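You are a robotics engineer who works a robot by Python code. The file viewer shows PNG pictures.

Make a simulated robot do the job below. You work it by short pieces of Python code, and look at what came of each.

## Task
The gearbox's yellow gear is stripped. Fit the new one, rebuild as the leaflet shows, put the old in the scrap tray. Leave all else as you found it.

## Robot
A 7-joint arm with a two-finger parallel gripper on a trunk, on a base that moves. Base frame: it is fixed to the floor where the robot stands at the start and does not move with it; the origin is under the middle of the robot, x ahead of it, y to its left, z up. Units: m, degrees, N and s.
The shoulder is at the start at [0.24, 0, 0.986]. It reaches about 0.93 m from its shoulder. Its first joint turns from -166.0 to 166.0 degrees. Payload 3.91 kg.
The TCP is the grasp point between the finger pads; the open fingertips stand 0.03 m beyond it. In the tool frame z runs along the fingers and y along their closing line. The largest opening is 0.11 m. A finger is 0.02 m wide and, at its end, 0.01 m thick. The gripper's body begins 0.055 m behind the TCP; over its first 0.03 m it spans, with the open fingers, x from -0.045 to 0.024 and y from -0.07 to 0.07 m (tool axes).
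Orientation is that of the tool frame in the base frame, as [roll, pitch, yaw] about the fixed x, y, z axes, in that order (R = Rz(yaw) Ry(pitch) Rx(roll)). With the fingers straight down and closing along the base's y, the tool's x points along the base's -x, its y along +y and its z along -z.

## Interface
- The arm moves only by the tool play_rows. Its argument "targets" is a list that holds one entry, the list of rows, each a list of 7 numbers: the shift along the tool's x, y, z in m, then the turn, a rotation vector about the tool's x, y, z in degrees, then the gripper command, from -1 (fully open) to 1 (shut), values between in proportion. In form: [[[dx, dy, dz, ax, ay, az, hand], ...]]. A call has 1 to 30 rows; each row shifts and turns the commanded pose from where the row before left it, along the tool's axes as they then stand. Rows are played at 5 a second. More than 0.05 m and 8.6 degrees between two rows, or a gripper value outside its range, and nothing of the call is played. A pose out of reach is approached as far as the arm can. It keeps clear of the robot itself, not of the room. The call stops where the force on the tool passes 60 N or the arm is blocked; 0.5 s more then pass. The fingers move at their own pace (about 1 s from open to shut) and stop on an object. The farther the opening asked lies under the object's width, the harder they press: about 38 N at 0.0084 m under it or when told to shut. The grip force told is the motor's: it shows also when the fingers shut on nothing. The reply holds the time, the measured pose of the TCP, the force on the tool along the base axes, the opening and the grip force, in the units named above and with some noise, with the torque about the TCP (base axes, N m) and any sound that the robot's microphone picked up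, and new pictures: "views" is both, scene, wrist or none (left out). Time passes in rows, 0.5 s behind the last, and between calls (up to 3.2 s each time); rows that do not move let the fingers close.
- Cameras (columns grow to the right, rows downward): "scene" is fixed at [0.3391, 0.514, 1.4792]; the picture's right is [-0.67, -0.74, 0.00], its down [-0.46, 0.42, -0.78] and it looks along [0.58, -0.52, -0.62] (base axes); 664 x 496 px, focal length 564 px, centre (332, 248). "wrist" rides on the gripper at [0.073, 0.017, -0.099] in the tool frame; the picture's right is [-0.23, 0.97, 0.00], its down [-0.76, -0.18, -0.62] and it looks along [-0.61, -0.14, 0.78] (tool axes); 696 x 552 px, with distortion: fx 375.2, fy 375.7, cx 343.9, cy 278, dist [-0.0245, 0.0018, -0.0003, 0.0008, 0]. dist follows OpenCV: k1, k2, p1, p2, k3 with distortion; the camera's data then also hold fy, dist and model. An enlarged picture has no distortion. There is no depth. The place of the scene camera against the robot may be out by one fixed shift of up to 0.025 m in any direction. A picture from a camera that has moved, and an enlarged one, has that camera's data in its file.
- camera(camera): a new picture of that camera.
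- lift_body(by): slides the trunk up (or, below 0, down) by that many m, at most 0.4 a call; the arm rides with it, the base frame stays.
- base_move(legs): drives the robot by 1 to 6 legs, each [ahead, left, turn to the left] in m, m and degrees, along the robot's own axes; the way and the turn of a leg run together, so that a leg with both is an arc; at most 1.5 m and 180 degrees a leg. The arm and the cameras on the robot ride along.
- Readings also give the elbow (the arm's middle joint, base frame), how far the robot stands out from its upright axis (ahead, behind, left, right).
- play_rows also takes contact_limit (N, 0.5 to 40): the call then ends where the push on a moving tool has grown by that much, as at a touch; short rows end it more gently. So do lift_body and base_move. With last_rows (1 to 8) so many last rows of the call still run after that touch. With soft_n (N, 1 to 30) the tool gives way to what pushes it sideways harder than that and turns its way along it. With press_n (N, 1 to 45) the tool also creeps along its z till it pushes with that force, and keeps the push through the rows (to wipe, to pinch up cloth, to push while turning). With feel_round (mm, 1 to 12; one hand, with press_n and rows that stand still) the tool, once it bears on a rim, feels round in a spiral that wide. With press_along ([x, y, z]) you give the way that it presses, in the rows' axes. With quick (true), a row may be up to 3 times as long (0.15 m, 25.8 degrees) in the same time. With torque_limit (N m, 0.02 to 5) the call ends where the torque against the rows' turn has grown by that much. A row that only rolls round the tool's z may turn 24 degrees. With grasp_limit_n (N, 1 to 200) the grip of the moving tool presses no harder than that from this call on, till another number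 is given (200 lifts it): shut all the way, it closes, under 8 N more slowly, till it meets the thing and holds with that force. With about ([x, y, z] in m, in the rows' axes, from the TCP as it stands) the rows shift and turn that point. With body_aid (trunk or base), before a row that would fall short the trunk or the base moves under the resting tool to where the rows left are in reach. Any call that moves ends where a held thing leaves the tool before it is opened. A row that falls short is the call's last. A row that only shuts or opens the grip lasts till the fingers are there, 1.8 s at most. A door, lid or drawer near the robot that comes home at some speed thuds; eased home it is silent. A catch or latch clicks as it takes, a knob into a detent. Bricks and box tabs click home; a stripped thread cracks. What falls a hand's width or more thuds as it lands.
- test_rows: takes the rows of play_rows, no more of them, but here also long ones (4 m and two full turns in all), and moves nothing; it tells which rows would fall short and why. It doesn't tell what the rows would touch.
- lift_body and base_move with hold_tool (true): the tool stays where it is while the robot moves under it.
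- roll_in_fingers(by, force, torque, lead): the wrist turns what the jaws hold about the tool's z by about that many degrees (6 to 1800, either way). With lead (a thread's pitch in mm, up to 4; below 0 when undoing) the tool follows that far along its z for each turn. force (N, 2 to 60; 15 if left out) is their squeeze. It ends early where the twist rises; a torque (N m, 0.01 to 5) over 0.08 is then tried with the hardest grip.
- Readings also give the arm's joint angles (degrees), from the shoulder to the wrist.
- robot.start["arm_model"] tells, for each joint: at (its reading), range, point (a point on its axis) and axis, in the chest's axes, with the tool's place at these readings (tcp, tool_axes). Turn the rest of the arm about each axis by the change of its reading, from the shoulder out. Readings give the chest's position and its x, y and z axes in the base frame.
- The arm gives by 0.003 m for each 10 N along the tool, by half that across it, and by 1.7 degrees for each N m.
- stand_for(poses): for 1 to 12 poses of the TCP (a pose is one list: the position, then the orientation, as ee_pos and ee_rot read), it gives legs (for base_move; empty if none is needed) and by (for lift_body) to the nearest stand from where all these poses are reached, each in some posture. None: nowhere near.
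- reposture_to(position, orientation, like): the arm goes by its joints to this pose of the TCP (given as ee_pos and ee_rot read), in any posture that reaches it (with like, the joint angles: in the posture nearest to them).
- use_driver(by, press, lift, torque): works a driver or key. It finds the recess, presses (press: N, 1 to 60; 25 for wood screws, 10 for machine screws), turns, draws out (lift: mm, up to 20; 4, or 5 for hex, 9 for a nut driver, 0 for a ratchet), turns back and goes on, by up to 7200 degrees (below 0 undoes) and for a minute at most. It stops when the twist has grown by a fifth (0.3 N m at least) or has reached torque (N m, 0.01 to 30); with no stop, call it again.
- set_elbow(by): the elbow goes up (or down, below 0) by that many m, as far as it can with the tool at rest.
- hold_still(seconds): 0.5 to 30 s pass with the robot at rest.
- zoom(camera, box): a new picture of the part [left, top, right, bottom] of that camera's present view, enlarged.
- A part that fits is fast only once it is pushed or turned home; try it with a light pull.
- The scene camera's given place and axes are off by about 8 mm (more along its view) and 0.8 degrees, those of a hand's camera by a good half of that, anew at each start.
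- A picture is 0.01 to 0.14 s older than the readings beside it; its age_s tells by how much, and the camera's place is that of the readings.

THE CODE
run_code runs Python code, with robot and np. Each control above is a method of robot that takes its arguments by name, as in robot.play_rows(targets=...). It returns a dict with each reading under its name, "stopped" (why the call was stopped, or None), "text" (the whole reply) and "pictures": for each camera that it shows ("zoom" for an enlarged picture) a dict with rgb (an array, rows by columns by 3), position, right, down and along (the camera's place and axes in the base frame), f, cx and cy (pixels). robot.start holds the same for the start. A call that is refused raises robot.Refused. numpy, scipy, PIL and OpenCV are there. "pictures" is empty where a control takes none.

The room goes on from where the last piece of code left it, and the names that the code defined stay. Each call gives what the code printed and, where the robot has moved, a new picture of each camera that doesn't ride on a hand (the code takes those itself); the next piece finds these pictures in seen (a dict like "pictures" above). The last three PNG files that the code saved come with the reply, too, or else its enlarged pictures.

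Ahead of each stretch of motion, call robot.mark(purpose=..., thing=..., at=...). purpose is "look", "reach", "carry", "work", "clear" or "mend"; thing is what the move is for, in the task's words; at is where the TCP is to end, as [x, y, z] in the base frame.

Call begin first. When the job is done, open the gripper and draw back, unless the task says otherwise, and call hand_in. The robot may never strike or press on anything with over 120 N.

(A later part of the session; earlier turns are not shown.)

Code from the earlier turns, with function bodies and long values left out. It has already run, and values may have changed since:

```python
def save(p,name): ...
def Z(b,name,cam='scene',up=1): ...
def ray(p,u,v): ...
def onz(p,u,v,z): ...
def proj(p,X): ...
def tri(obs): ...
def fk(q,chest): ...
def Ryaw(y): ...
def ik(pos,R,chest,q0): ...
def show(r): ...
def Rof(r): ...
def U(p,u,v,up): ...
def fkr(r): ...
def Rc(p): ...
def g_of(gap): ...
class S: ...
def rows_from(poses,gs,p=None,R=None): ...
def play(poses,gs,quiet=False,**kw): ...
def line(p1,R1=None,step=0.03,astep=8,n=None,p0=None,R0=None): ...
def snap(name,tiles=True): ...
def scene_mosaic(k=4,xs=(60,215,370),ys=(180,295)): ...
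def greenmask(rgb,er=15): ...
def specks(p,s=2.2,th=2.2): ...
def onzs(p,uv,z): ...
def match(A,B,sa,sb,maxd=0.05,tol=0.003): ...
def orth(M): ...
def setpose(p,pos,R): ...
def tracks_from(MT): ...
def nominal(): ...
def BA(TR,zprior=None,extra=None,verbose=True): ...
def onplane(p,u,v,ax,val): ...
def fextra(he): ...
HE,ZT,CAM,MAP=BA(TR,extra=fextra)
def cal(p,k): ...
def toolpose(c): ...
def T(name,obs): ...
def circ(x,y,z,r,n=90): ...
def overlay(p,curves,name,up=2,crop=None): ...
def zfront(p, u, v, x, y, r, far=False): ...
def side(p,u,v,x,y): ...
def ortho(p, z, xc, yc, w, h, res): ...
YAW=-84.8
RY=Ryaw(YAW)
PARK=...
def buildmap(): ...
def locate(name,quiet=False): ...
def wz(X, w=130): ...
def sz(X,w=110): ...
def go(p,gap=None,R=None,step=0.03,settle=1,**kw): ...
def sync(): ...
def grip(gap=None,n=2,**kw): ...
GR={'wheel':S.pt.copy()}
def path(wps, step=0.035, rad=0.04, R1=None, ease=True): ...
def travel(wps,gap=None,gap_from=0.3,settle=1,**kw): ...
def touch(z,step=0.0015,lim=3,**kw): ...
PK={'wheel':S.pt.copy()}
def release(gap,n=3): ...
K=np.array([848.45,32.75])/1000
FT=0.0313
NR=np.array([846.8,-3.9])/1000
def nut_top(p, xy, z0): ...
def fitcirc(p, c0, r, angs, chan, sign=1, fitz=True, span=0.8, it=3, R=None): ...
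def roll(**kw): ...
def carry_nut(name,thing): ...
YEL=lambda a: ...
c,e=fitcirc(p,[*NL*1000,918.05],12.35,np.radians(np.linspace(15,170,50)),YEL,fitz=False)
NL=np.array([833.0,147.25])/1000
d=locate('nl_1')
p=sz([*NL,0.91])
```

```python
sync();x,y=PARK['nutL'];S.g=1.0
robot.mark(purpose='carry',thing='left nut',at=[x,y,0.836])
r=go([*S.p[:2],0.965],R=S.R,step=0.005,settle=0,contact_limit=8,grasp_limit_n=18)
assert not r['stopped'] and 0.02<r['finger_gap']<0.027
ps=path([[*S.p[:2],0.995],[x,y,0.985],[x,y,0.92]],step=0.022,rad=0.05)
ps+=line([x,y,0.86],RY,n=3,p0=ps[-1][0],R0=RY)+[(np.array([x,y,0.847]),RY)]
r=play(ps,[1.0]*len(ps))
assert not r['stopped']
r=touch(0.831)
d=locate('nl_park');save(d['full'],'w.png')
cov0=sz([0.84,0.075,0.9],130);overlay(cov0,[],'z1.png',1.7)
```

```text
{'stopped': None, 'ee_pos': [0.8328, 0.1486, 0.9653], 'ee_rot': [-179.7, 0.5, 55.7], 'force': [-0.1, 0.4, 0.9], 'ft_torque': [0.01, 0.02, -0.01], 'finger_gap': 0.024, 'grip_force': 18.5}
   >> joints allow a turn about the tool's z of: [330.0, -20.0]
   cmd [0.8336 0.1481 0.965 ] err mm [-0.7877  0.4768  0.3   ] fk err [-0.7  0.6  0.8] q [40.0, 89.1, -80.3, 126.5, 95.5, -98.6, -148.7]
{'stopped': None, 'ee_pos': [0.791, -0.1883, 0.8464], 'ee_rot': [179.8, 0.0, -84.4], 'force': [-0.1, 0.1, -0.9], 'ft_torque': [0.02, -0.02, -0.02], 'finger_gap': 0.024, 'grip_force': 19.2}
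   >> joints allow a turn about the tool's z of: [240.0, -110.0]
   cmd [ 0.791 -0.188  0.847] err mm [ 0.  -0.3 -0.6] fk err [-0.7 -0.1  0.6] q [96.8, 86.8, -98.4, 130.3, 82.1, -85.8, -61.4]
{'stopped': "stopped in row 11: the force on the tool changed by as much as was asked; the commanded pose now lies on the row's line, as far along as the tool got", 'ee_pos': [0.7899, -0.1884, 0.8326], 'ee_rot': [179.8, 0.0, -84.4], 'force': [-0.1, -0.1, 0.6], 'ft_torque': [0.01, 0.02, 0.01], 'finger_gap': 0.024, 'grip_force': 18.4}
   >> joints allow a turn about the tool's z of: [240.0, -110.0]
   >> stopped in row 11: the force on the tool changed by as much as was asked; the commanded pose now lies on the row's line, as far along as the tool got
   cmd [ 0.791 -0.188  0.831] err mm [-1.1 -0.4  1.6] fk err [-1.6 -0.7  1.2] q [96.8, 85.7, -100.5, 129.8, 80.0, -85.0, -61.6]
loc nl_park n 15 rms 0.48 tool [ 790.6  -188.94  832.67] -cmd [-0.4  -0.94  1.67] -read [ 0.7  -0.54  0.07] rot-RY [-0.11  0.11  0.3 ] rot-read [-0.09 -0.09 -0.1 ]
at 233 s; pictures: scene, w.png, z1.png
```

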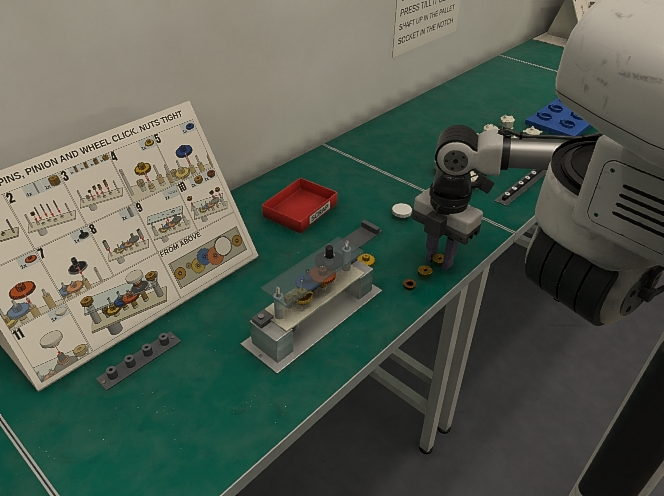

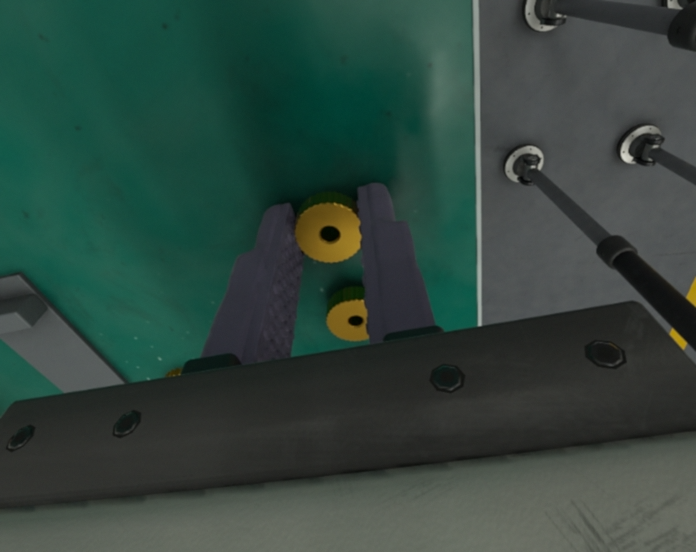

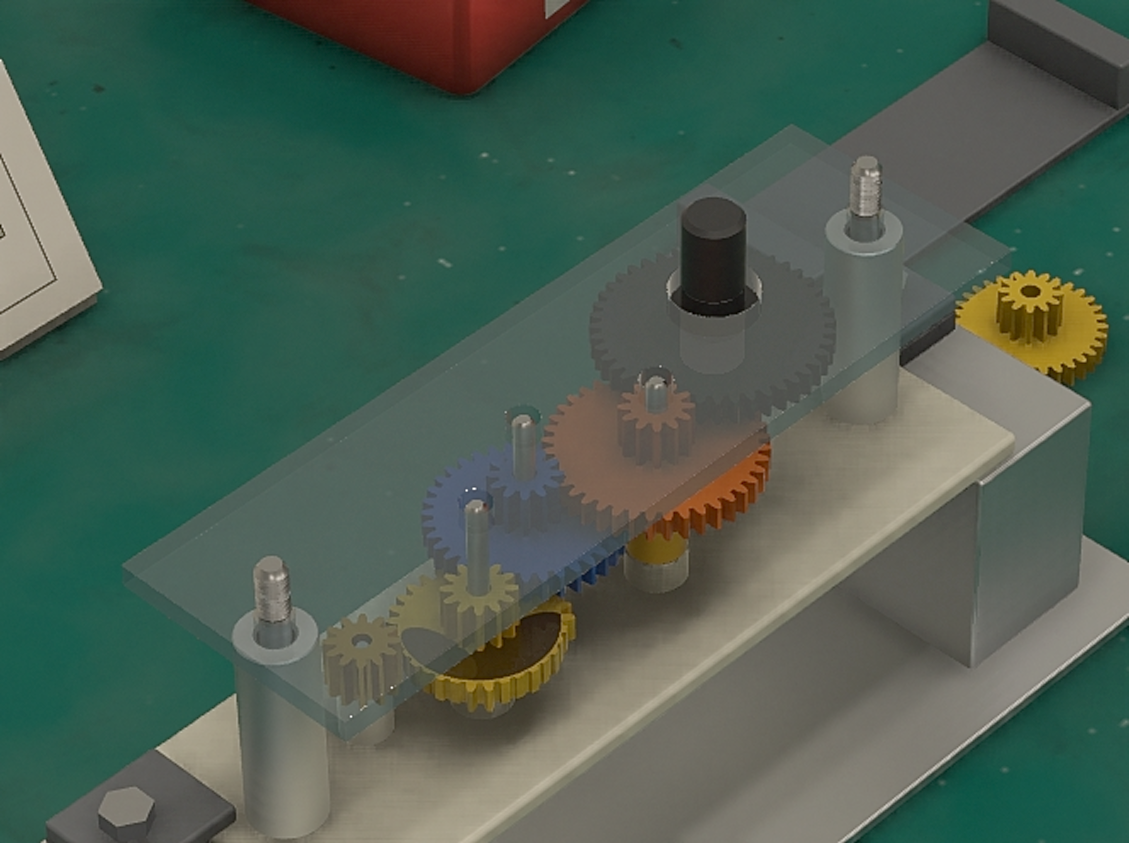

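```python
PK['nutL']=S.pt.copy();sync()
CV=(NL+NR)/2;print('yaw',np.degrees(np.arctan2(*(NR-NL)[::-1])))
robot.mark(purpose='clear',thing='left nut',at=[*S.p[:2],0.88])
release(0.038,1)
robot.mark(purpose='reach',thing='cover',at=[*CV,0.9285])
r=travel([[*S.p[:2],0.96],[0.825,-0.02,0.985],[*CV,0.985],[*CV,0.945]],gap=0.072,rad=0.045,settle=2)
d=locate('c_hover')
def rect(c,z,yaw=YAW,a=86,b=28):
    R=Ryaw(yaw)[:2,:2];cs=np.array([[a,b],[a,-b],[-a,-b],[-a,b],[a,b]])
    P=np.concatenate([np.linspace(cs[i],cs[i+1],30) for i in range(4)])@R.T+np.array(c)*1000
    return np.c_[P,np.full(len(P),z)]/1000
PIN=dict(O=np.array([836.0,57.5]),B=np.array([843.7,82.6]),Y=np.array([831.7,103.5]))
overlay(S.cam,[rect(CV,905)]+[circ(*v,903.8,1.2,12) for v in PIN.values()]+[circ(*NL*1000,915.9,2,16),circ(*NR*1000,915.9,2,16)],'z0.png',1,[550,0,1450,1104])
```

```text
yaw -84.78335614113792
{'stopped': None, 'ee_pos': [0.8404, 0.0717, 0.944], 'ee_rot': [-179.9, -0.2, -84.9], 'force': [-0.7, -0.5, -0.5], 'ft_torque': [-0.02, 0.0, -0.02], 'finger_gap': 0.072, 'grip_force': 0.0}
   >> mean force: [-0.37, 0.06, -0.1]
   >> joints allow a turn about the tool's z of: [190.0, -150.0]
   cmd [0.8399 0.0717 0.945 ] err mm [ 0.5    0.025 -1.   ] fk err [ 0.8  0.1 -1.1] q [54.4, 97.8, -87.9, 130.2, 97.3, -86.7, -19.3]
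loc c_hover n 35 rms 0.22 tool [840.79  70.06 944.71] -cmd [ 0.89 -1.61 -0.29] -read [ 0.39 -1.64  0.71] rot-RY [-0.15  0.02 -0.19] rot-read [ 0.04  0.14 -0.09]
at 237 s; pictures: scene, z0.png
```

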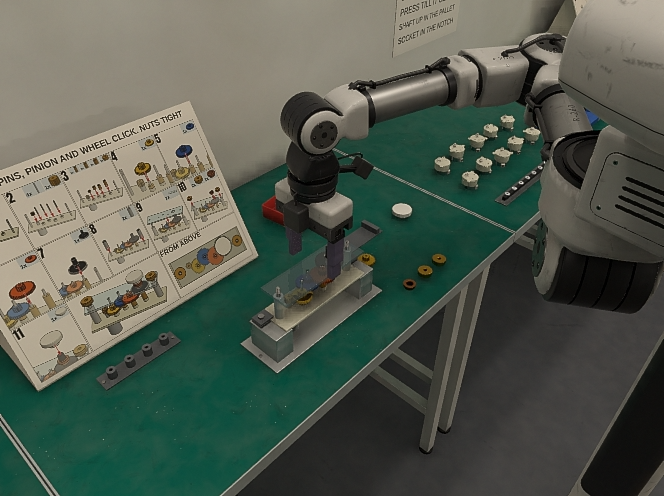

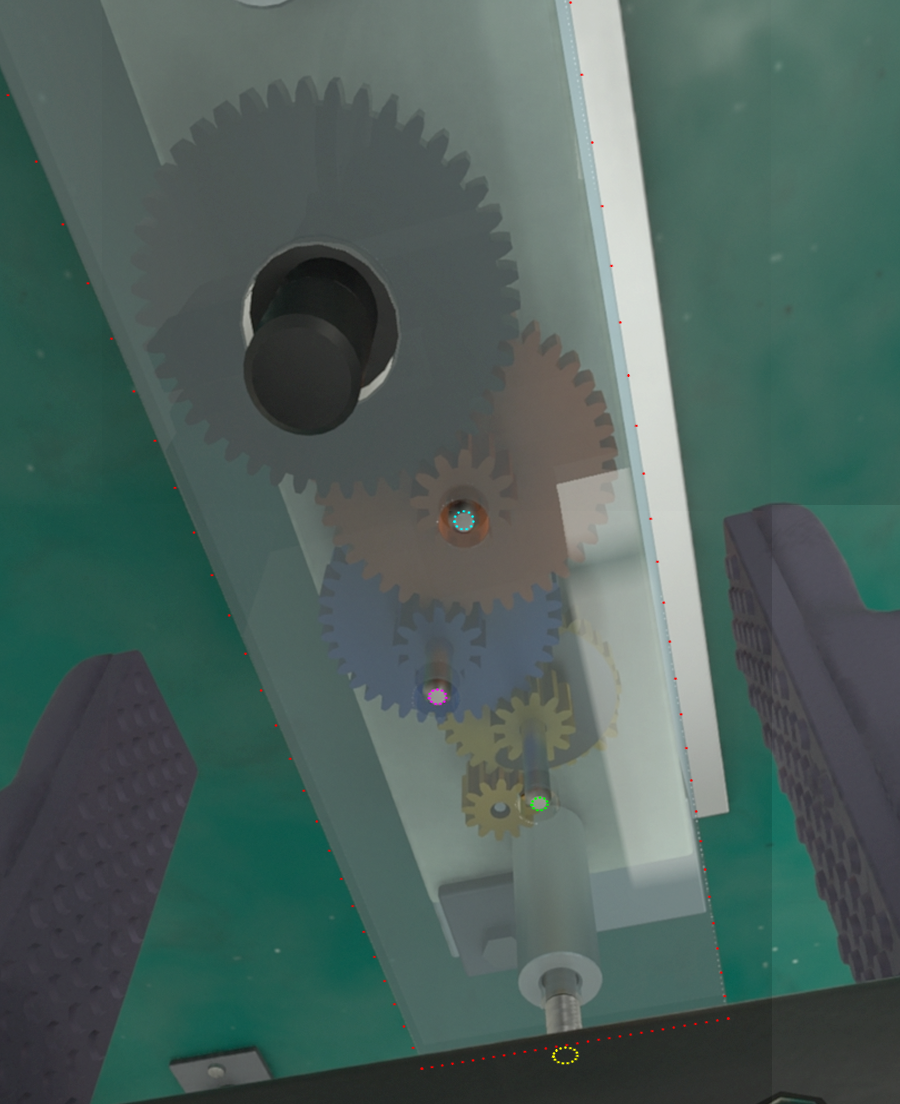

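```python
sync()
r=go([*CV,0.9285],step=0.008,settle=1)
r=grip(n=1,grasp_limit_n=30)
d=locate('c_grip');GR['cover']=(S.pt.copy(),S.Rt.copy())
assert 0.05<r['finger_gap']<0.058
robot.mark(purpose='carry',thing='cover',at=[0.9465,-0.1113,0.8425])
r=go([*CV,0.963],step=0.004,settle=0,contact_limit=8)
d=locate('c_up')
p=sz([0.84,0.075,0.91],140);overlay(p,[rect(CV,905+(S.pt[2]-GR['cover'][0][2])*1000)],'z1.png',1.6)
```

```text
{'stopped': None, 'ee_pos': [0.8382, 0.0727, 0.9269], 'ee_rot': [-179.9, -0.2, -84.9], 'force': [0.1, 0.2, 0.4], 'ft_torque': [-0.01, -0.01, -0.03], 'finger_gap': 0.072, 'grip_force': 0.1}
   >> joints allow a turn about the tool's z of: [190.0, -150.0]
   cmd [0.8399 0.0717 0.9285] err mm [-1.7    1.025 -1.6  ] fk err [-0.6  1.2 -0.8] q [53.9, 97.0, -90.4, 130.4, 95.1, -85.3, -18.7]
{'stopped': None, 'ee_pos': [0.8377, 0.0724, 0.9269], 'ee_rot': [-179.7, 0.2, -84.9], 'force': [0.1, -0.5, -0.3], 'ft_torque': [-0.04, 0.02, -0.01], 'finger_gap': 0.0556, 'grip_force': 27.5}
   >> mean force: [-0.03, -0.05, -0.03]
   >> joints allow a turn about the tool's z of: [190.0, -150.0]
   cmd [0.8399 0.0717 0.9285] err mm [-2.2    0.725 -1.6  ] fk err [-1.7  1.6 -0.8] q [54.2, 96.8, -90.3, 130.8, 94.8, -85.0, -18.7]
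loc c_grip n 26 rms 0.19 tool [839.42  72.3  928.4 ] -cmd [-0.48  0.62 -0.1 ] -read [ 1.72 -0.1   1.5 ] rot-RY [ 0.24 -0.32 -0.13] rot-read [ 0.02 -0.04 -0.03]
{'stopped': None, 'ee_pos': [0.8392, 0.0726, 0.9624], 'ee_rot': [-179.7, 0.2, -84.9], 'force': [0.0, -1.0, 0.0], 'ft_torque': [0.01, -0.05, 0.02], 'finger_gap': 0.0556, 'grip_force': 27.8}
   >> joints allow a turn about the tool's z of: [200.0, -150.0]
   cmd [0.8399 0.0717 0.963 ] err mm [-0.7    0.925 -0.6  ] fk err [-1.4  0.8 -0.6] q [54.7, 99.3, -85.5, 130.2, 99.8, -87.1, -19.3]
loc c_up n 24 rms 0.15 tool [839.25  72.37 961.78] -cmd [-0.65  0.69 -1.22] -read [ 0.05 -0.23 -0.62] rot-RY [ 0.22 -0.32 -0.14] rot-read [-0.01 -0.04 -0.04]
at 241 s; pictures: scene, z1.png
```

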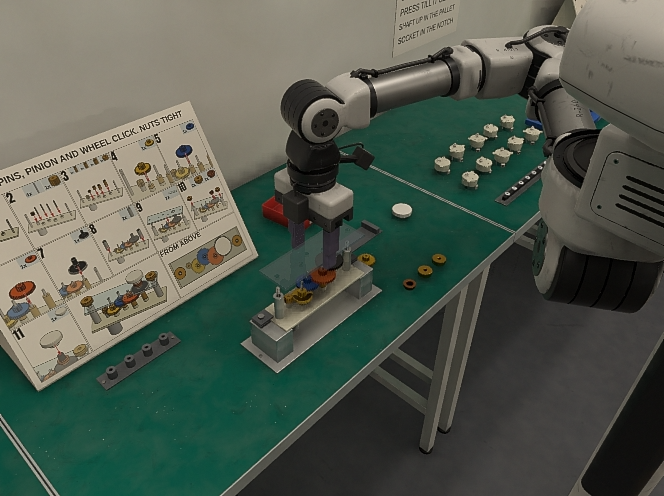

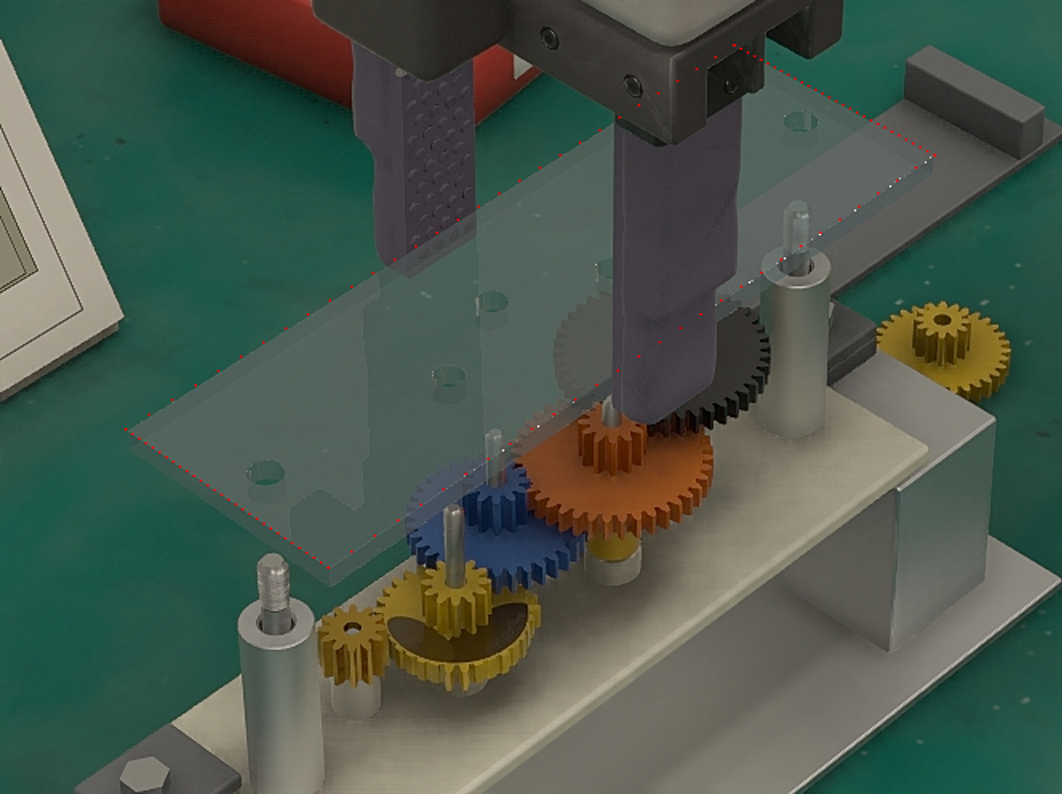

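```python
sync();x,y=0.9465,-0.1113
r=travel([[0.86,0.05,0.98],[x,y+0.02,0.97],[x,y,0.92],[x,y,0.851]],rad=0.04,settle=0,step=0.028,R1=S.R)
assert not r['stopped']
r=touch(0.838)
d=locate('c_park');save(d['full'],'w.png')
p=sz([x,y,0.82],130);overlay(p,[rect(S.pt[:2],818.8)],'z1.png',1.3)
g0=sz([0.84,0.075,0.885],110);overlay(g0,[circ(*PIN['Y'],883.5,7),circ(*PIN['Y'],874.5,17),circ(*PIN['B'],890.5,7),circ(*PIN['B'],881.5,19),circ(*PIN['O'],897.5,7),circ(*PIN['O'],888.5,21),circ(*K*1000,895.5,23)],'z2.png',2.4,[120,60,560,440])
```

```text
{'stopped': None, 'ee_pos': [0.9475, -0.1095, 0.8508], 'ee_rot': [-179.7, 0.2, -84.9], 'force': [0.8, -0.4, -0.6], 'ft_torque': [-0.01, -0.01, 0.02], 'finger_gap': 0.0556, 'grip_force': 27.6}
   >> joints allow a turn about the tool's z of: [230.0, -110.0]
   cmd [ 0.9465 -0.1113  0.851 ] err mm [ 1.   1.8 -0.2] fk err [-0.3  1.9 -0.8] q [67.4, 88.3, -97.8, 107.9, 86.0, -82.7, -54.2]
{'stopped': "stopped in row 8: the force on the tool changed by as much as was asked; the commanded pose now lies on the row's line, as far along as the tool got", 'ee_pos': [0.9455, -0.11, 0.8428], 'ee_rot': [-179.7, 0.2, -84.9], 'force': [-0.2, -0.2, 0.5], 'ft_torque': [-0.03, 0.04, 0.02], 'finger_gap': 0.0556, 'grip_force': 27.1}
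   >> joints allow a turn about the tool's z of: [230.0, -110.0]
   >> stopped in row 8: the force on the tool changed by as much as was asked; the commanded pose now lies on the row's line, as far along as the tool got
   cmd [ 0.9465 -0.1113  0.838 ] err mm [-1.   1.3  4.8] fk err [-0.3  1.6  4.2] q [67.3, 87.6, -98.5, 107.6, 85.1, -82.3, -54.2]
loc c_park n 28 rms 0.54 tool [ 946.98 -109.87  843.73] -cmd [0.48 1.43 5.73] -read [1.48 0.13 0.93] rot-RY [ 0.24 -0.32 -0.14] rot-read [ 0.01 -0.04 -0.04]
at 246 s; pictures: scene, w.png, z1.png, z2.png
```

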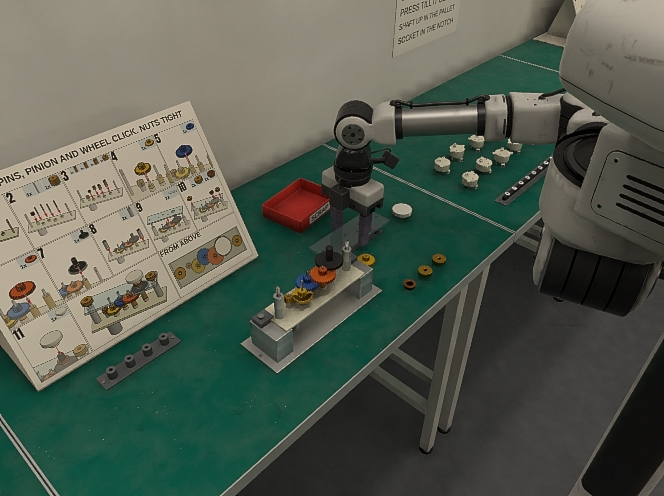

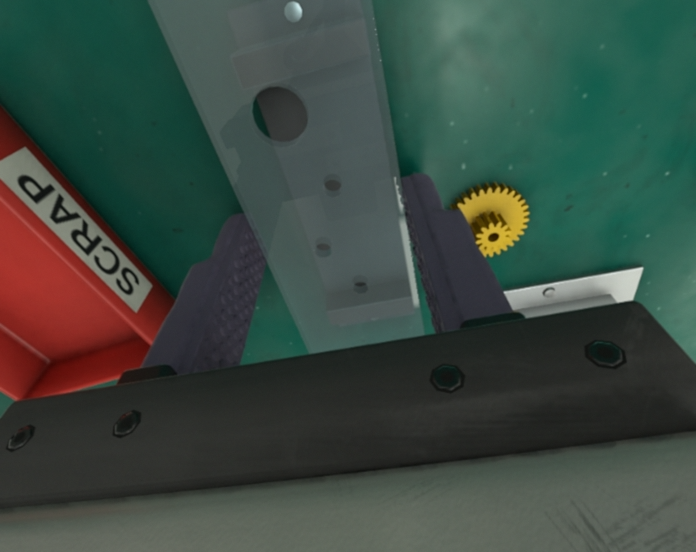

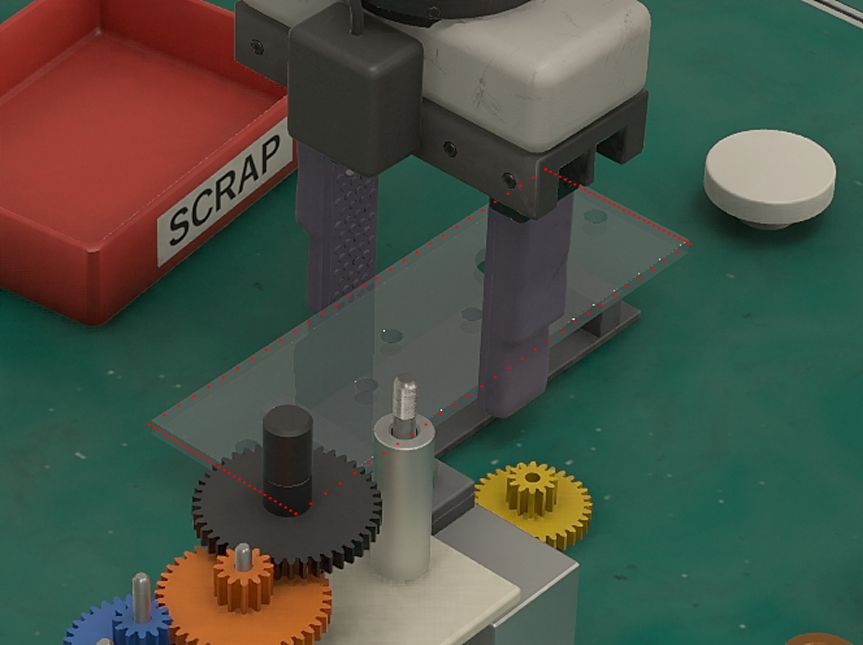

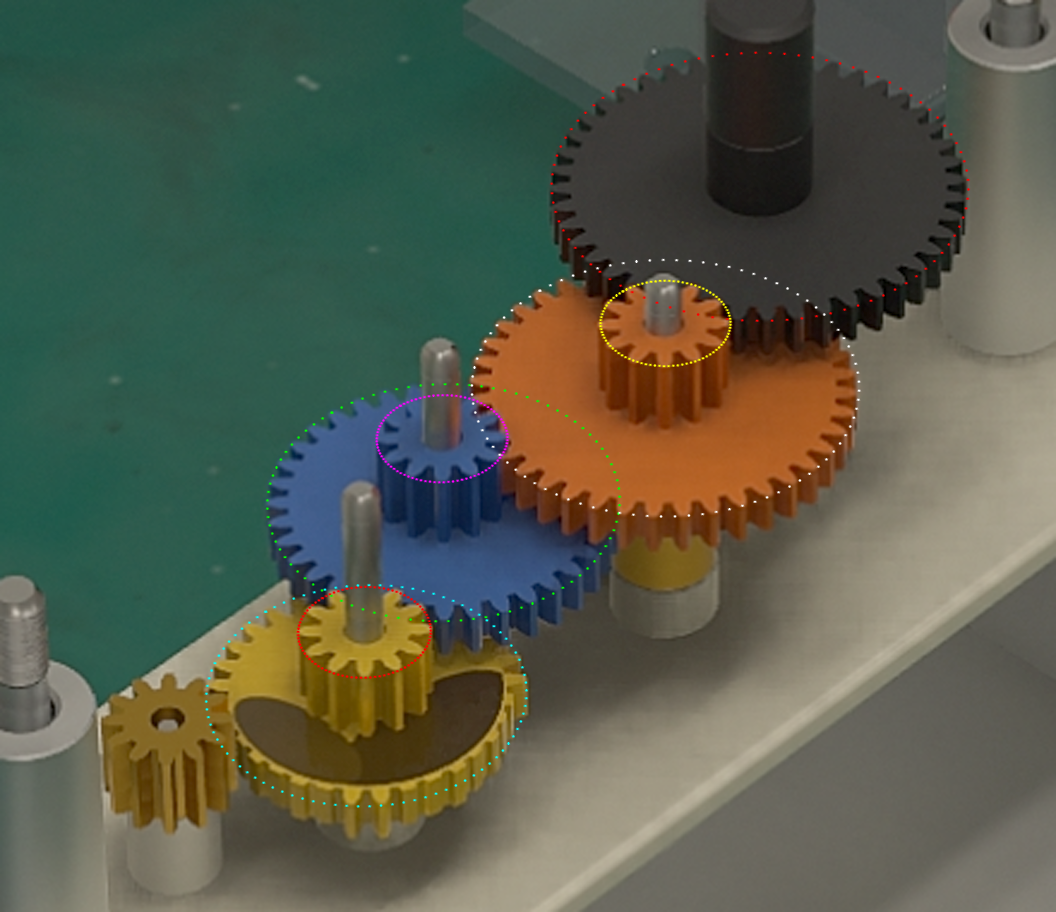

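```python
PK['cover']=(S.pt.copy(),S.Rt.copy());sync()
WT=dict(Y=0.8747,B=0.8817,O=0.8887,K=0.8957);PIN['K']=K*1000
robot.mark(purpose='clear',thing='cover',at=[*S.p[:2],0.9])
release(0.068,1)
robot.mark(purpose='reach',thing='black gear',at=[*K,0.9285])
r=travel([[*S.p[:2],0.95],[0.87,0.0,0.985],[*K,0.98],[*K,0.957]],gap=0.026,gap_from=0.35,rad=0.04,settle=2)
d=locate('k_hover');sync()
r=go([*K,0.9285],step=0.010,settle=1)
r=grip(n=1,grasp_limit_n=20)
d=locate('k_grip');GR['K']=(S.pt.copy(),S.Rt.copy())
p=wz([*K,0.90],190);overlay(p,[circ(*K*1000,895.7,23),circ(*K*1000,921.8,5.),circ(*PIN['O'],903.8,1.2,12)],'z0.png',1.3)
```

```text
{'stopped': None, 'ee_pos': [0.8473, 0.032, 0.9567], 'ee_rot': [179.7, 0.1, -84.6], 'force': [0.0, -0.2, -0.2], 'ft_torque': [0.0, -0.02, -0.04], 'finger_gap': 0.0255, 'grip_force': 0.0}
   >> mean force: [0.16, -0.08, -0.16]
   >> joints allow a turn about the tool's z of: [200.0, -140.0]
   cmd [0.8485 0.0328 0.957 ] err mm [-1.15 -0.75 -0.3 ] fk err [-1.1 -0.5  1. ] q [60.5, 97.5, -86.0, 129.5, 98.6, -88.4, -26.1]
loc k_hover n 52 rms 0.17 tool [847.87  31.77 957.5 ] -cmd [-0.58 -0.98  0.5 ] -read [ 0.57 -0.23  0.8 ] rot-RY [0.05 0.31 0.14] rot-read [-0.02 -0.   -0.06]
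{'stopped': None, 'ee_pos': [0.8493, 0.033, 0.9281], 'ee_rot': [180.0, -0.3, -84.6], 'force': [0.2, -0.3, -0.1], 'ft_torque': [-0.01, 0.01, -0.02], 'finger_gap': 0.0255, 'grip_force': 0.0}
   >> joints allow a turn about the tool's z of: [200.0, -140.0]
   cmd [0.8485 0.0328 0.9285] err mm [ 0.85  0.25 -0.4 ] fk err [0.1 0.6 0.3] q [59.9, 95.4, -90.0, 129.9, 94.0, -86.8, -25.4]
{'stopped': None, 'ee_pos': [0.8489, 0.0328, 0.928], 'ee_rot': [-179.9, -0.1, -84.6], 'force': [-0.5, -0.7, 0.0], 'ft_torque': [-0.01, 0.03, -0.01], 'finger_gap': 0.0112, 'grip_force': 17.7}
   >> mean force: [-0.82, -0.55, 0.12]
   >> joints allow a turn about the tool's z of: [200.0, -140.0]
   cmd [0.8485 0.0328 0.9285] err mm [ 0.45  0.05 -0.5 ] fk err [-0.5  0.6  0. ] q [60.1, 95.3, -90.0, 130.1, 93.9, -86.6, -25.5]
loc k_grip n 43 rms 0.16 tool [848.52  32.37 928.3 ] -cmd [ 0.07 -0.38 -0.2 ] -read [-0.38 -0.43  0.3 ] rot-RY [-0.16 -0.08  0.13] rot-read [-0.07  0.02 -0.07]
at 253 s; pictures: scene, z0.png
```

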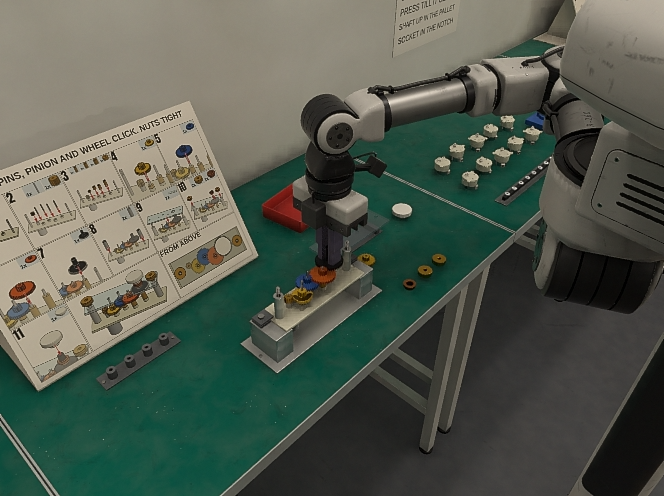

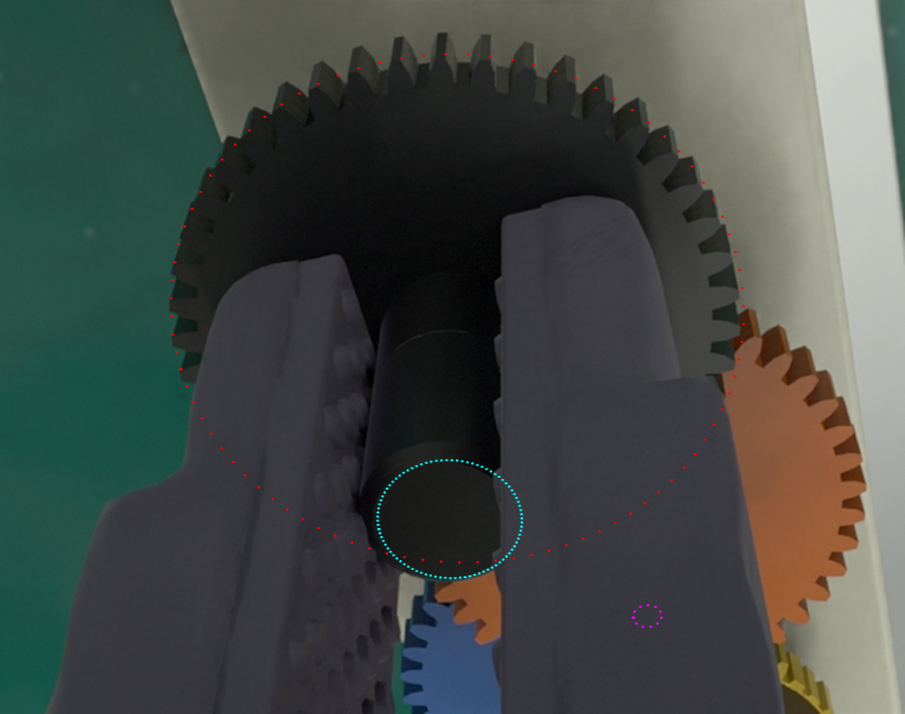

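```python
PARK.update(Y=(0.848,-0.142),O=(0.853,-0.197),K=(0.860,-0.257),B=(0.796,-0.243))
NAME=dict(K='black gear',O='orange gear',B='blue gear',Y='old yellow gear')
def lift_gear(k):
    sync();x,y=PARK[k];zg=GR[k][0][2];bot=WT[k]-0.005;zp=zg-bot+ZT
    robot.mark(purpose='carry',thing=NAME[k],at=[x,y,zp])
    r=go([*S.p[:2],zg-bot+0.927],R=S.R,step=0.005,settle=0,contact_limit=6)
    d=locate(k+'_up');p=sz([*PIN[k]/1000,0.905]);overlay(p,[circ(*PIN[k],903.8,1.2,12)],'z1.png',1.4)
    return r
def park_gear(k):
    sync();x,y=PARK[k];zg=GR[k][0][2];bot=WT[k]-0.005;zp=zg-bot+ZT
    r=travel([[S.p[0],S.p[1]-0.02,0.985],[x,y+0.02,0.97],[x,y,0.91],[x,y,zp+0.008]],rad=0.04,settle=0,step=0.032,R1=S.R)
    assert not r['stopped']
    r=touch(zp-0.004)
    d=locate(k+'_park');PK[k]=(S.pt.copy(),S.Rt.copy());print('expected z',zp);save(d['full'],'w.png')
r=lift_gear('K')
```

```text
{'stopped': None, 'ee_pos': [0.8496, 0.0333, 0.9643], 'ee_rot': [-179.8, -0.1, -84.6], 'force': [-0.4, 0.1, 0.2], 'ft_torque': [0.0, 0.02, 0.0], 'finger_gap': 0.0112, 'grip_force': 18.2}
   >> joints allow a turn about the tool's z of: [200.0, -140.0]
   cmd [0.8485 0.0324 0.9646] err mm [ 1.0843  0.9255 -0.3015] fk err [ 0.5  0.3 -0.9] q [60.4, 97.9, -84.9, 129.4, 99.2, -88.9, -26.0]
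loc K_up n 53 rms 0.19 tool [848.87  32.57 962.54] -cmd [ 0.35  0.19 -2.06] -read [-0.73 -0.73 -1.76] rot-RY [-0.06 -0.21  0.15] rot-read [ 0.02  0.   -0.05]
at 255 s; pictures: scene, z1.png
```

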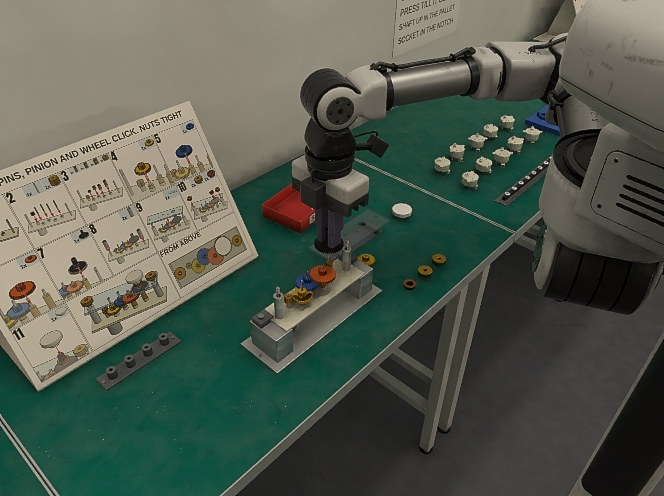

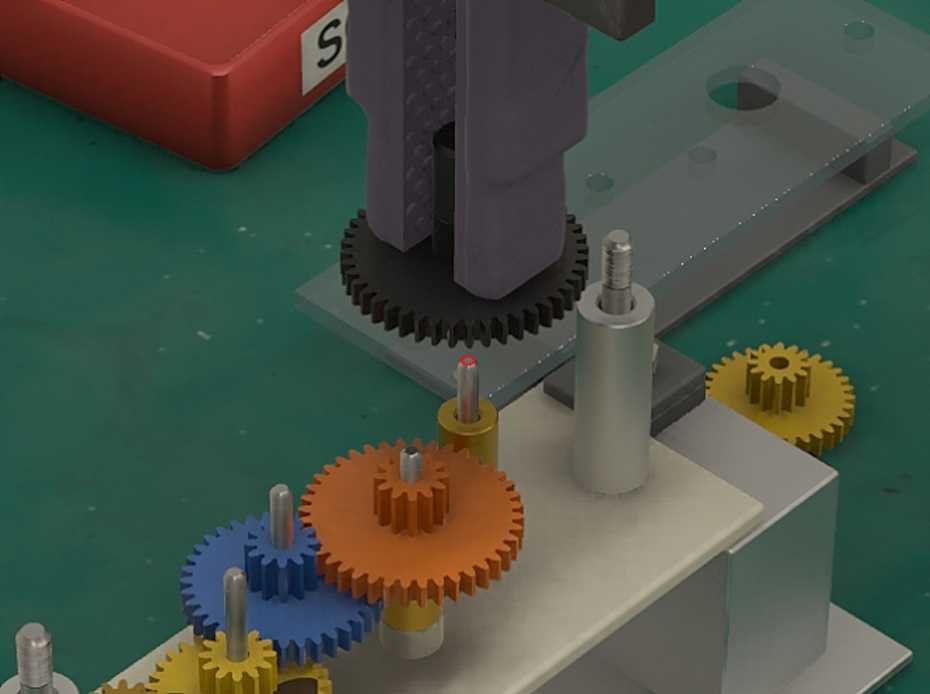

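```python
park_gear('K')
def to_gear(prev,k):
    sync();xy=PIN[k]/1000
    robot.mark(purpose='clear',thing=NAME[prev],at=[*S.p[:2],0.9])
    release(0.026,1)
    robot.mark(purpose='reach',thing=NAME[k],at=[*xy,WT[k]+FT+0.001])
    r=travel([[*S.p[:2],0.95],[0.85,-0.03,0.98],[*xy,0.975],[*xy,0.946]],rad=0.04,settle=2)
    d=locate(k+'_hover')
    p=wz([*xy,WT[k]+0.008],170);d['z']=p
    overlay(p,[circ(*PIN[k],WT[k]*1000+9,7),circ(*PIN[k],WT[k]*1000,RAD[k])]+[circ(*v,903.8,1.2,12) for v in PIN.values()],'z0.png',1.5)
RAD=dict(Y=17,B=19,O=21,K=23)
assert 'force on the tool changed' in S.last['stopped']
to_gear('K','O')
```

```text
{'stopped': None, 'ee_pos': [0.8586, -0.2564, 0.8452], 'ee_rot': [-179.9, -0.1, -84.6], 'force': [-0.1, -0.3, 0.6], 'ft_torque': [0.0, 0.01, -0.01], 'finger_gap': 0.0112, 'grip_force': 17.8}
   >> joints allow a turn about the tool's z of: [250.0, -100.0]
   cmd [ 0.86   -0.257   0.8444] err mm [-1.4     0.6     0.8414] fk err [-0.6  0.8  1.2] q [90.7, 85.0, -96.7, 112.1, 82.8, -85.6, -73.4]
{'stopped': "stopped in row 8: the force on the tool changed by as much as was asked; the commanded pose now lies on the row's line, as far along as the tool got", 'ee_pos': [0.8588, -0.2569, 0.8356], 'ee_rot': [-179.9, -0.1, -84.6], 'force': [0.3, -0.3, 1.4], 'ft_torque': [0.01, -0.02, 0.01], 'finger_gap': 0.0112, 'grip_force': 18.3}
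   >> joints allow a turn about the tool's z of: [250.0, -100.0]
   >> stopped in row 8: the force on the tool changed by as much as was asked; the commanded pose now lies on the row's line, as far along as the tool got
   cmd [ 0.86   -0.257   0.8324] err mm [-1.2     0.1     3.2414] fk err [-0.6  0.3  3.4] q [90.6, 84.7, -98.0, 111.8, 81.9, -84.5, -73.4]
loc K_park n 11 rms 0.4 tool [ 859.3  -256.57  836.42] -cmd [-0.7   0.43  4.06] -read [0.5  0.33 0.82] rot-RY [-0.03 -0.16  0.11] rot-read [ 0.06 -0.05 -0.09]
expected z 0.8363586166049967
{'stopped': None, 'ee_pos': [0.8355, 0.0592, 0.9442], 'ee_rot': [-179.9, -0.1, -84.6], 'force': [0.0, 0.5, -0.1], 'ft_torque': [0.01, 0.04, -0.02], 'finger_gap': 0.026, 'grip_force': 0.0}
   >> mean force: [0.4, -0.61, -0.16]
   >> joints allow a turn about the tool's z of: [200.0, -150.0]
   cmd [0.836  0.0575 0.946 ] err mm [-0.5  1.7 -1.8] fk err [ 1.3  1.5 -1.3] q [56.8, 96.1, -87.0, 131.5, 96.4, -88.3, -20.6]
loc O_hover n 44 rms 0.14 tool [836.26  57.83 944.93] -cmd [ 0.26  0.33 -1.07] -read [ 0.76 -1.37  0.73] rot-RY [-0.09 -0.1   0.13] rot-read [ 0.    0.01 -0.07]
at 265 s; pictures: scene, w.png, z0.png
```

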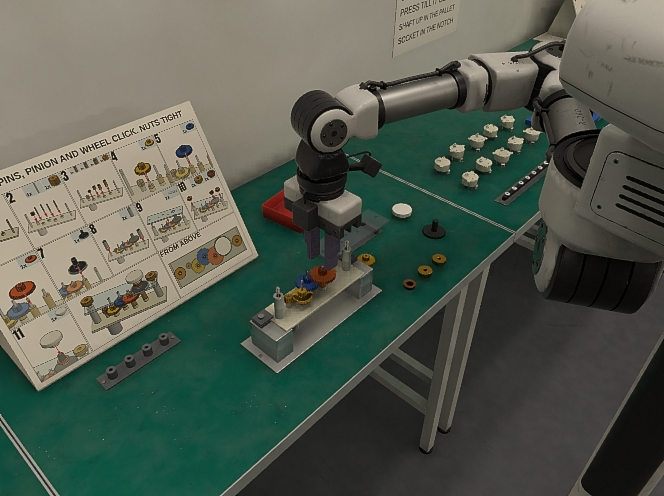

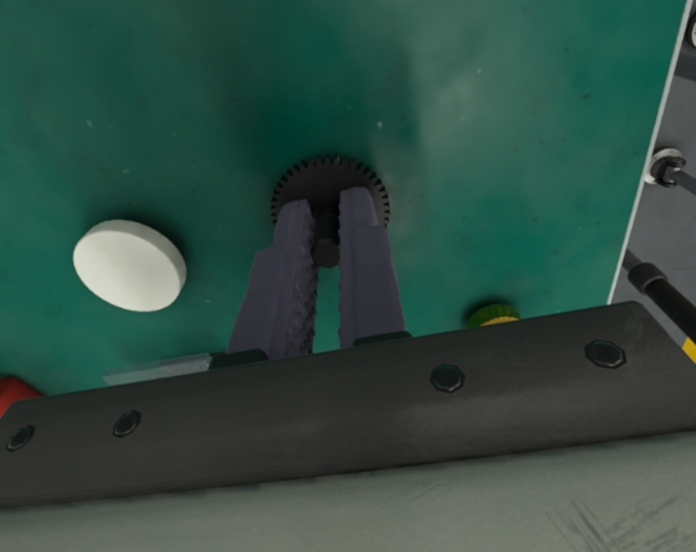

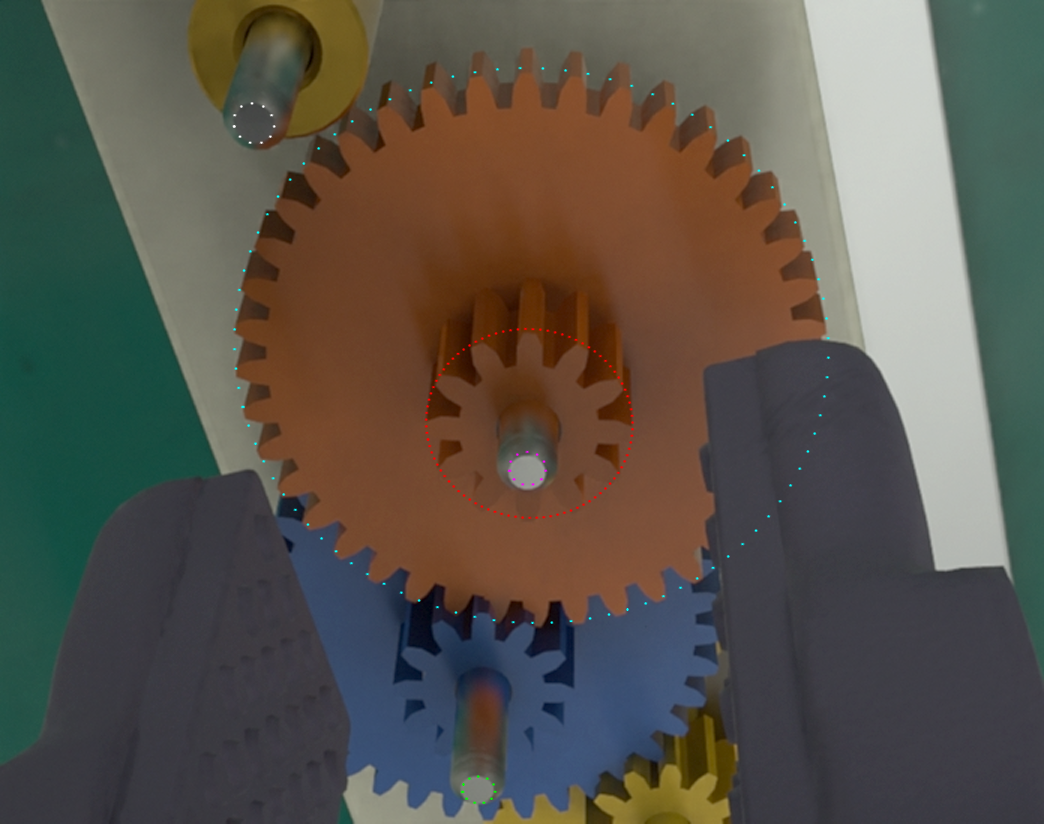

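```python
def grip_gear(k):
    sync();xy=PIN[k]/1000
    r=go([*xy,WT[k]+FT+0.001],step=0.010,settle=1)
    r=grip(n=1,grasp_limit_n=20)
    d=locate(k+'_grip');GR[k]=(S.pt.copy(),S.Rt.copy())
    p=wz([*xy,WT[k]+0.004],170);d['z']=p;overlay(p,[circ(*PIN[k],WT[k]*1000,RAD[k]),circ(*PIN[k],903.8,1.2,12)],'z0.png',1.2)
    assert 0.010<r['finger_gap']<0.015
PIN['O']=np.array([836.05,57.6])
grip_gear('O');r=lift_gear('O')
```

```text
{'stopped': None, 'ee_pos': [0.8359, 0.0594, 0.9208], 'ee_rot': [179.8, 0.3, -85.1], 'force': [0.4, 0.1, 0.2], 'ft_torque': [-0.01, 0.01, 0.0], 'finger_gap': 0.026, 'grip_force': 0.1}
   >> joints allow a turn about the tool's z of: [190.0, -150.0]
   cmd [0.836  0.0576 0.921 ] err mm [-0.15  1.8  -0.2 ] fk err [ 1.6  1.  -0.2] q [56.8, 94.1, -90.3, 131.5, 93.2, -86.9, -20.2]
{'stopped': None, 'ee_pos': [0.8357, 0.0594, 0.9209], 'ee_rot': [179.8, 0.3, -85.1], 'force': [-0.5, -0.7, -0.3], 'ft_torque': [0.03, 0.01, -0.03], 'finger_gap': 0.0103, 'grip_force': 19.3}
   >> mean force: [0.01, 0.09, -0.1]
   >> joints allow a turn about the tool's z of: [190.0, -150.0]
   cmd [0.836  0.0576 0.921 ] err mm [-0.35  1.8  -0.1 ] fk err [ 0.9  1.2 -0.2] q [56.8, 94.1, -90.3, 131.6, 93.2, -86.9, -20.1]
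loc O_grip n 40 rms 0.23 tool [836.26  57.41 921.26] -cmd [ 0.21 -0.19  0.26] -read [ 0.56 -1.99  0.36] rot-RY [ 0.26  0.22 -0.38] rot-read [-0.02 -0.   -0.08]
{'stopped': None, 'ee_pos': [0.8368, 0.0568, 0.9636], 'ee_rot': [179.8, 0.3, -85.1], 'force': [0.3, 0.1, -0.4], 'ft_torque': [-0.02, 0.01, 0.02], 'finger_gap': 0.0103, 'grip_force': 19.1}
   >> joints allow a turn about the tool's z of: [200.0, -150.0]
   cmd [0.8363 0.0574 0.9646] err mm [ 0.5433 -0.6115 -0.9564] fk err [-0.1  0.8 -1.2] q [57.2, 96.9, -84.2, 130.9, 99.3, -89.6, -20.8]
loc O_up n 55 rms 0.2 tool [836.78  56.69 964.23] -cmd [ 0.52 -0.72 -0.33] -read [-0.02 -0.11  0.63] rot-RY [ 0.24  0.18 -0.38] rot-read [-0.04 -0.04 -0.08]
at 269 s; pictures: scene, z0.png, z1.png
```

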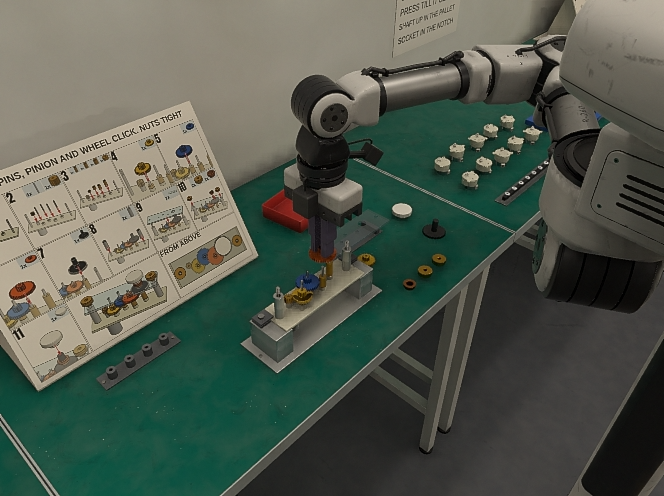

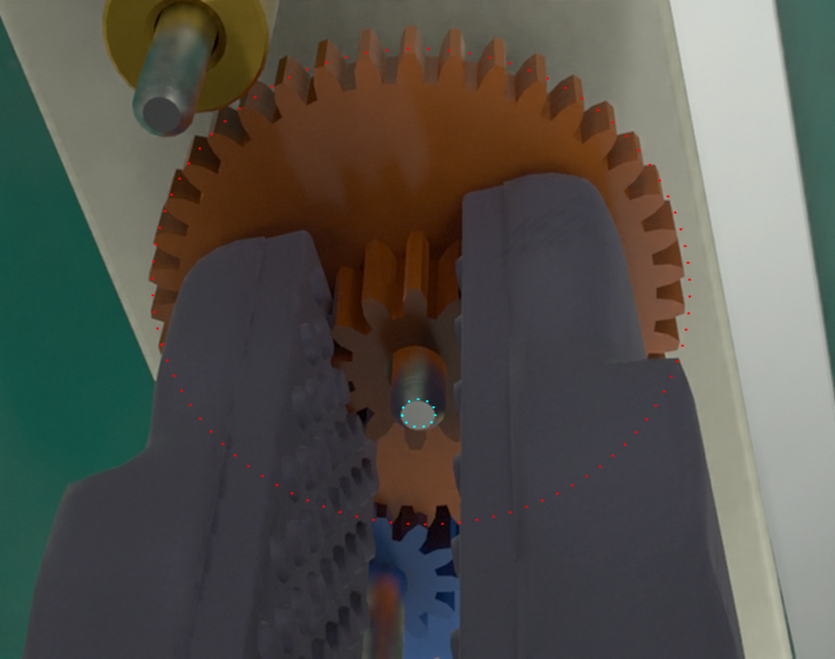

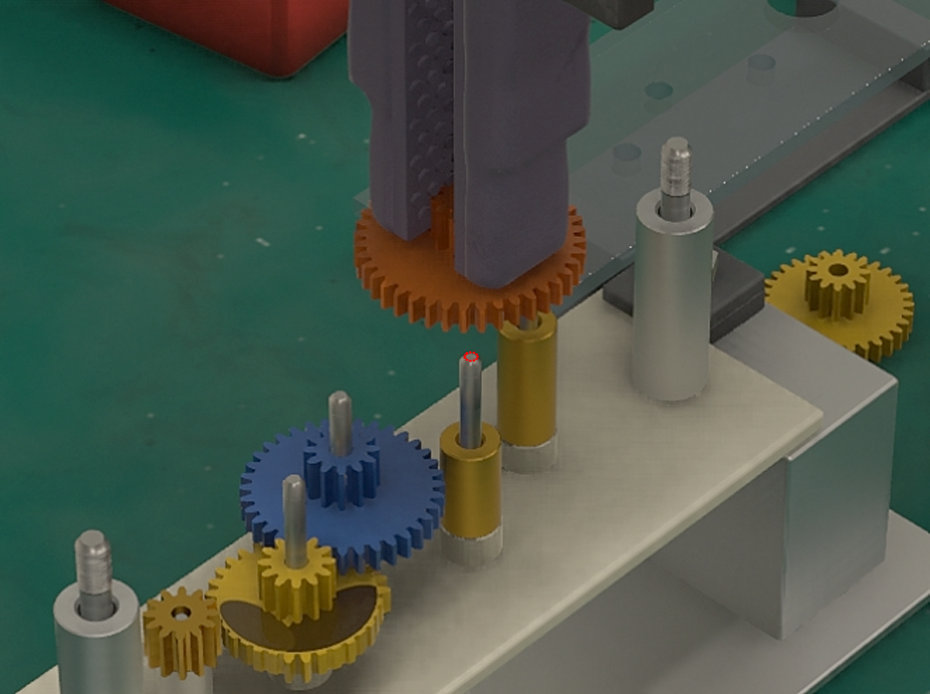

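```python
park_gear('O')
assert 'force on the tool changed' in S.last['stopped']
to_gear('O','B')
```

```text
{'stopped': None, 'ee_pos': [0.8524, -0.1977, 0.8442], 'ee_rot': [179.8, 0.3, -85.1], 'force': [-0.4, 0.4, -0.3], 'ft_torque': [0.01, 0.01, 0.0], 'finger_gap': 0.0103, 'grip_force': 19.6}
   >> joints allow a turn about the tool's z of: [240.0, -110.0]
   cmd [ 0.853  -0.197   0.8443] err mm [-0.6    -0.7    -0.1135] fk err [1.1 0.7 0.5] q [87.9, 85.0, -97.1, 118.9, 82.6, -86.3, -63.2]
{'stopped': "stopped in row 8: the force on the tool changed by as much as was asked; the commanded pose now lies on the row's line, as far along as the tool got", 'ee_pos': [0.8543, -0.195, 0.8365], 'ee_rot': [179.8, 0.3, -85.1], 'force': [0.2, 0.5, 0.9], 'ft_torque': [0.02, 0.02, 0.0], 'finger_gap': 0.0103, 'grip_force': 19.3}
   >> joints allow a turn about the tool's z of: [240.0, -110.0]
   >> stopped in row 8: the force on the tool changed by as much as was asked; the commanded pose now lies on the row's line, as far along as the tool got
   cmd [ 0.853  -0.197   0.8323] err mm [1.3    2.     4.1865] fk err [1.5 0.9 4. ] q [87.8, 84.3, -98.0, 118.6, 81.5, -85.8, -63.3]
loc O_park n 12 rms 0.4 tool [ 854.05 -196.53  836.35] -cmd [1.05 0.47 4.03] -read [-0.25 -1.53 -0.15] rot-RY [ 0.25  0.19 -0.41] rot-read [-0.03 -0.04 -0.11]
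expected z 0.8363134949132696
{'stopped': None, 'ee_pos': [0.8426, 0.0827, 0.9441], 'ee_rot': [180.0, -0.3, -84.7], 'force': [-0.1, -0.3, -0.3], 'ft_torque': [-0.01, -0.01, 0.01], 'finger_gap': 0.0262, 'grip_force': 0.0}
   >> mean force: [0.07, -0.04, -0.34]
   >> joints allow a turn about the tool's z of: [190.0, -150.0]
   cmd [0.8437 0.0826 0.946 ] err mm [-1.1  0.1 -1.9] fk err [-1.2 -0.5 -0.9] q [52.3, 96.2, -86.8, 129.5, 96.7, -88.8, -17.9]
loc B_hover n 35 rms 0.14 tool [841.73  81.49 944.65] -cmd [-1.97 -1.11 -1.35] -read [-0.87 -1.21  0.55] rot-RY [-0.27  0.01  0.03] rot-read [ 0.03  0.04 -0.07]
at 279 s; pictures: scene, w.png, z0.png
```

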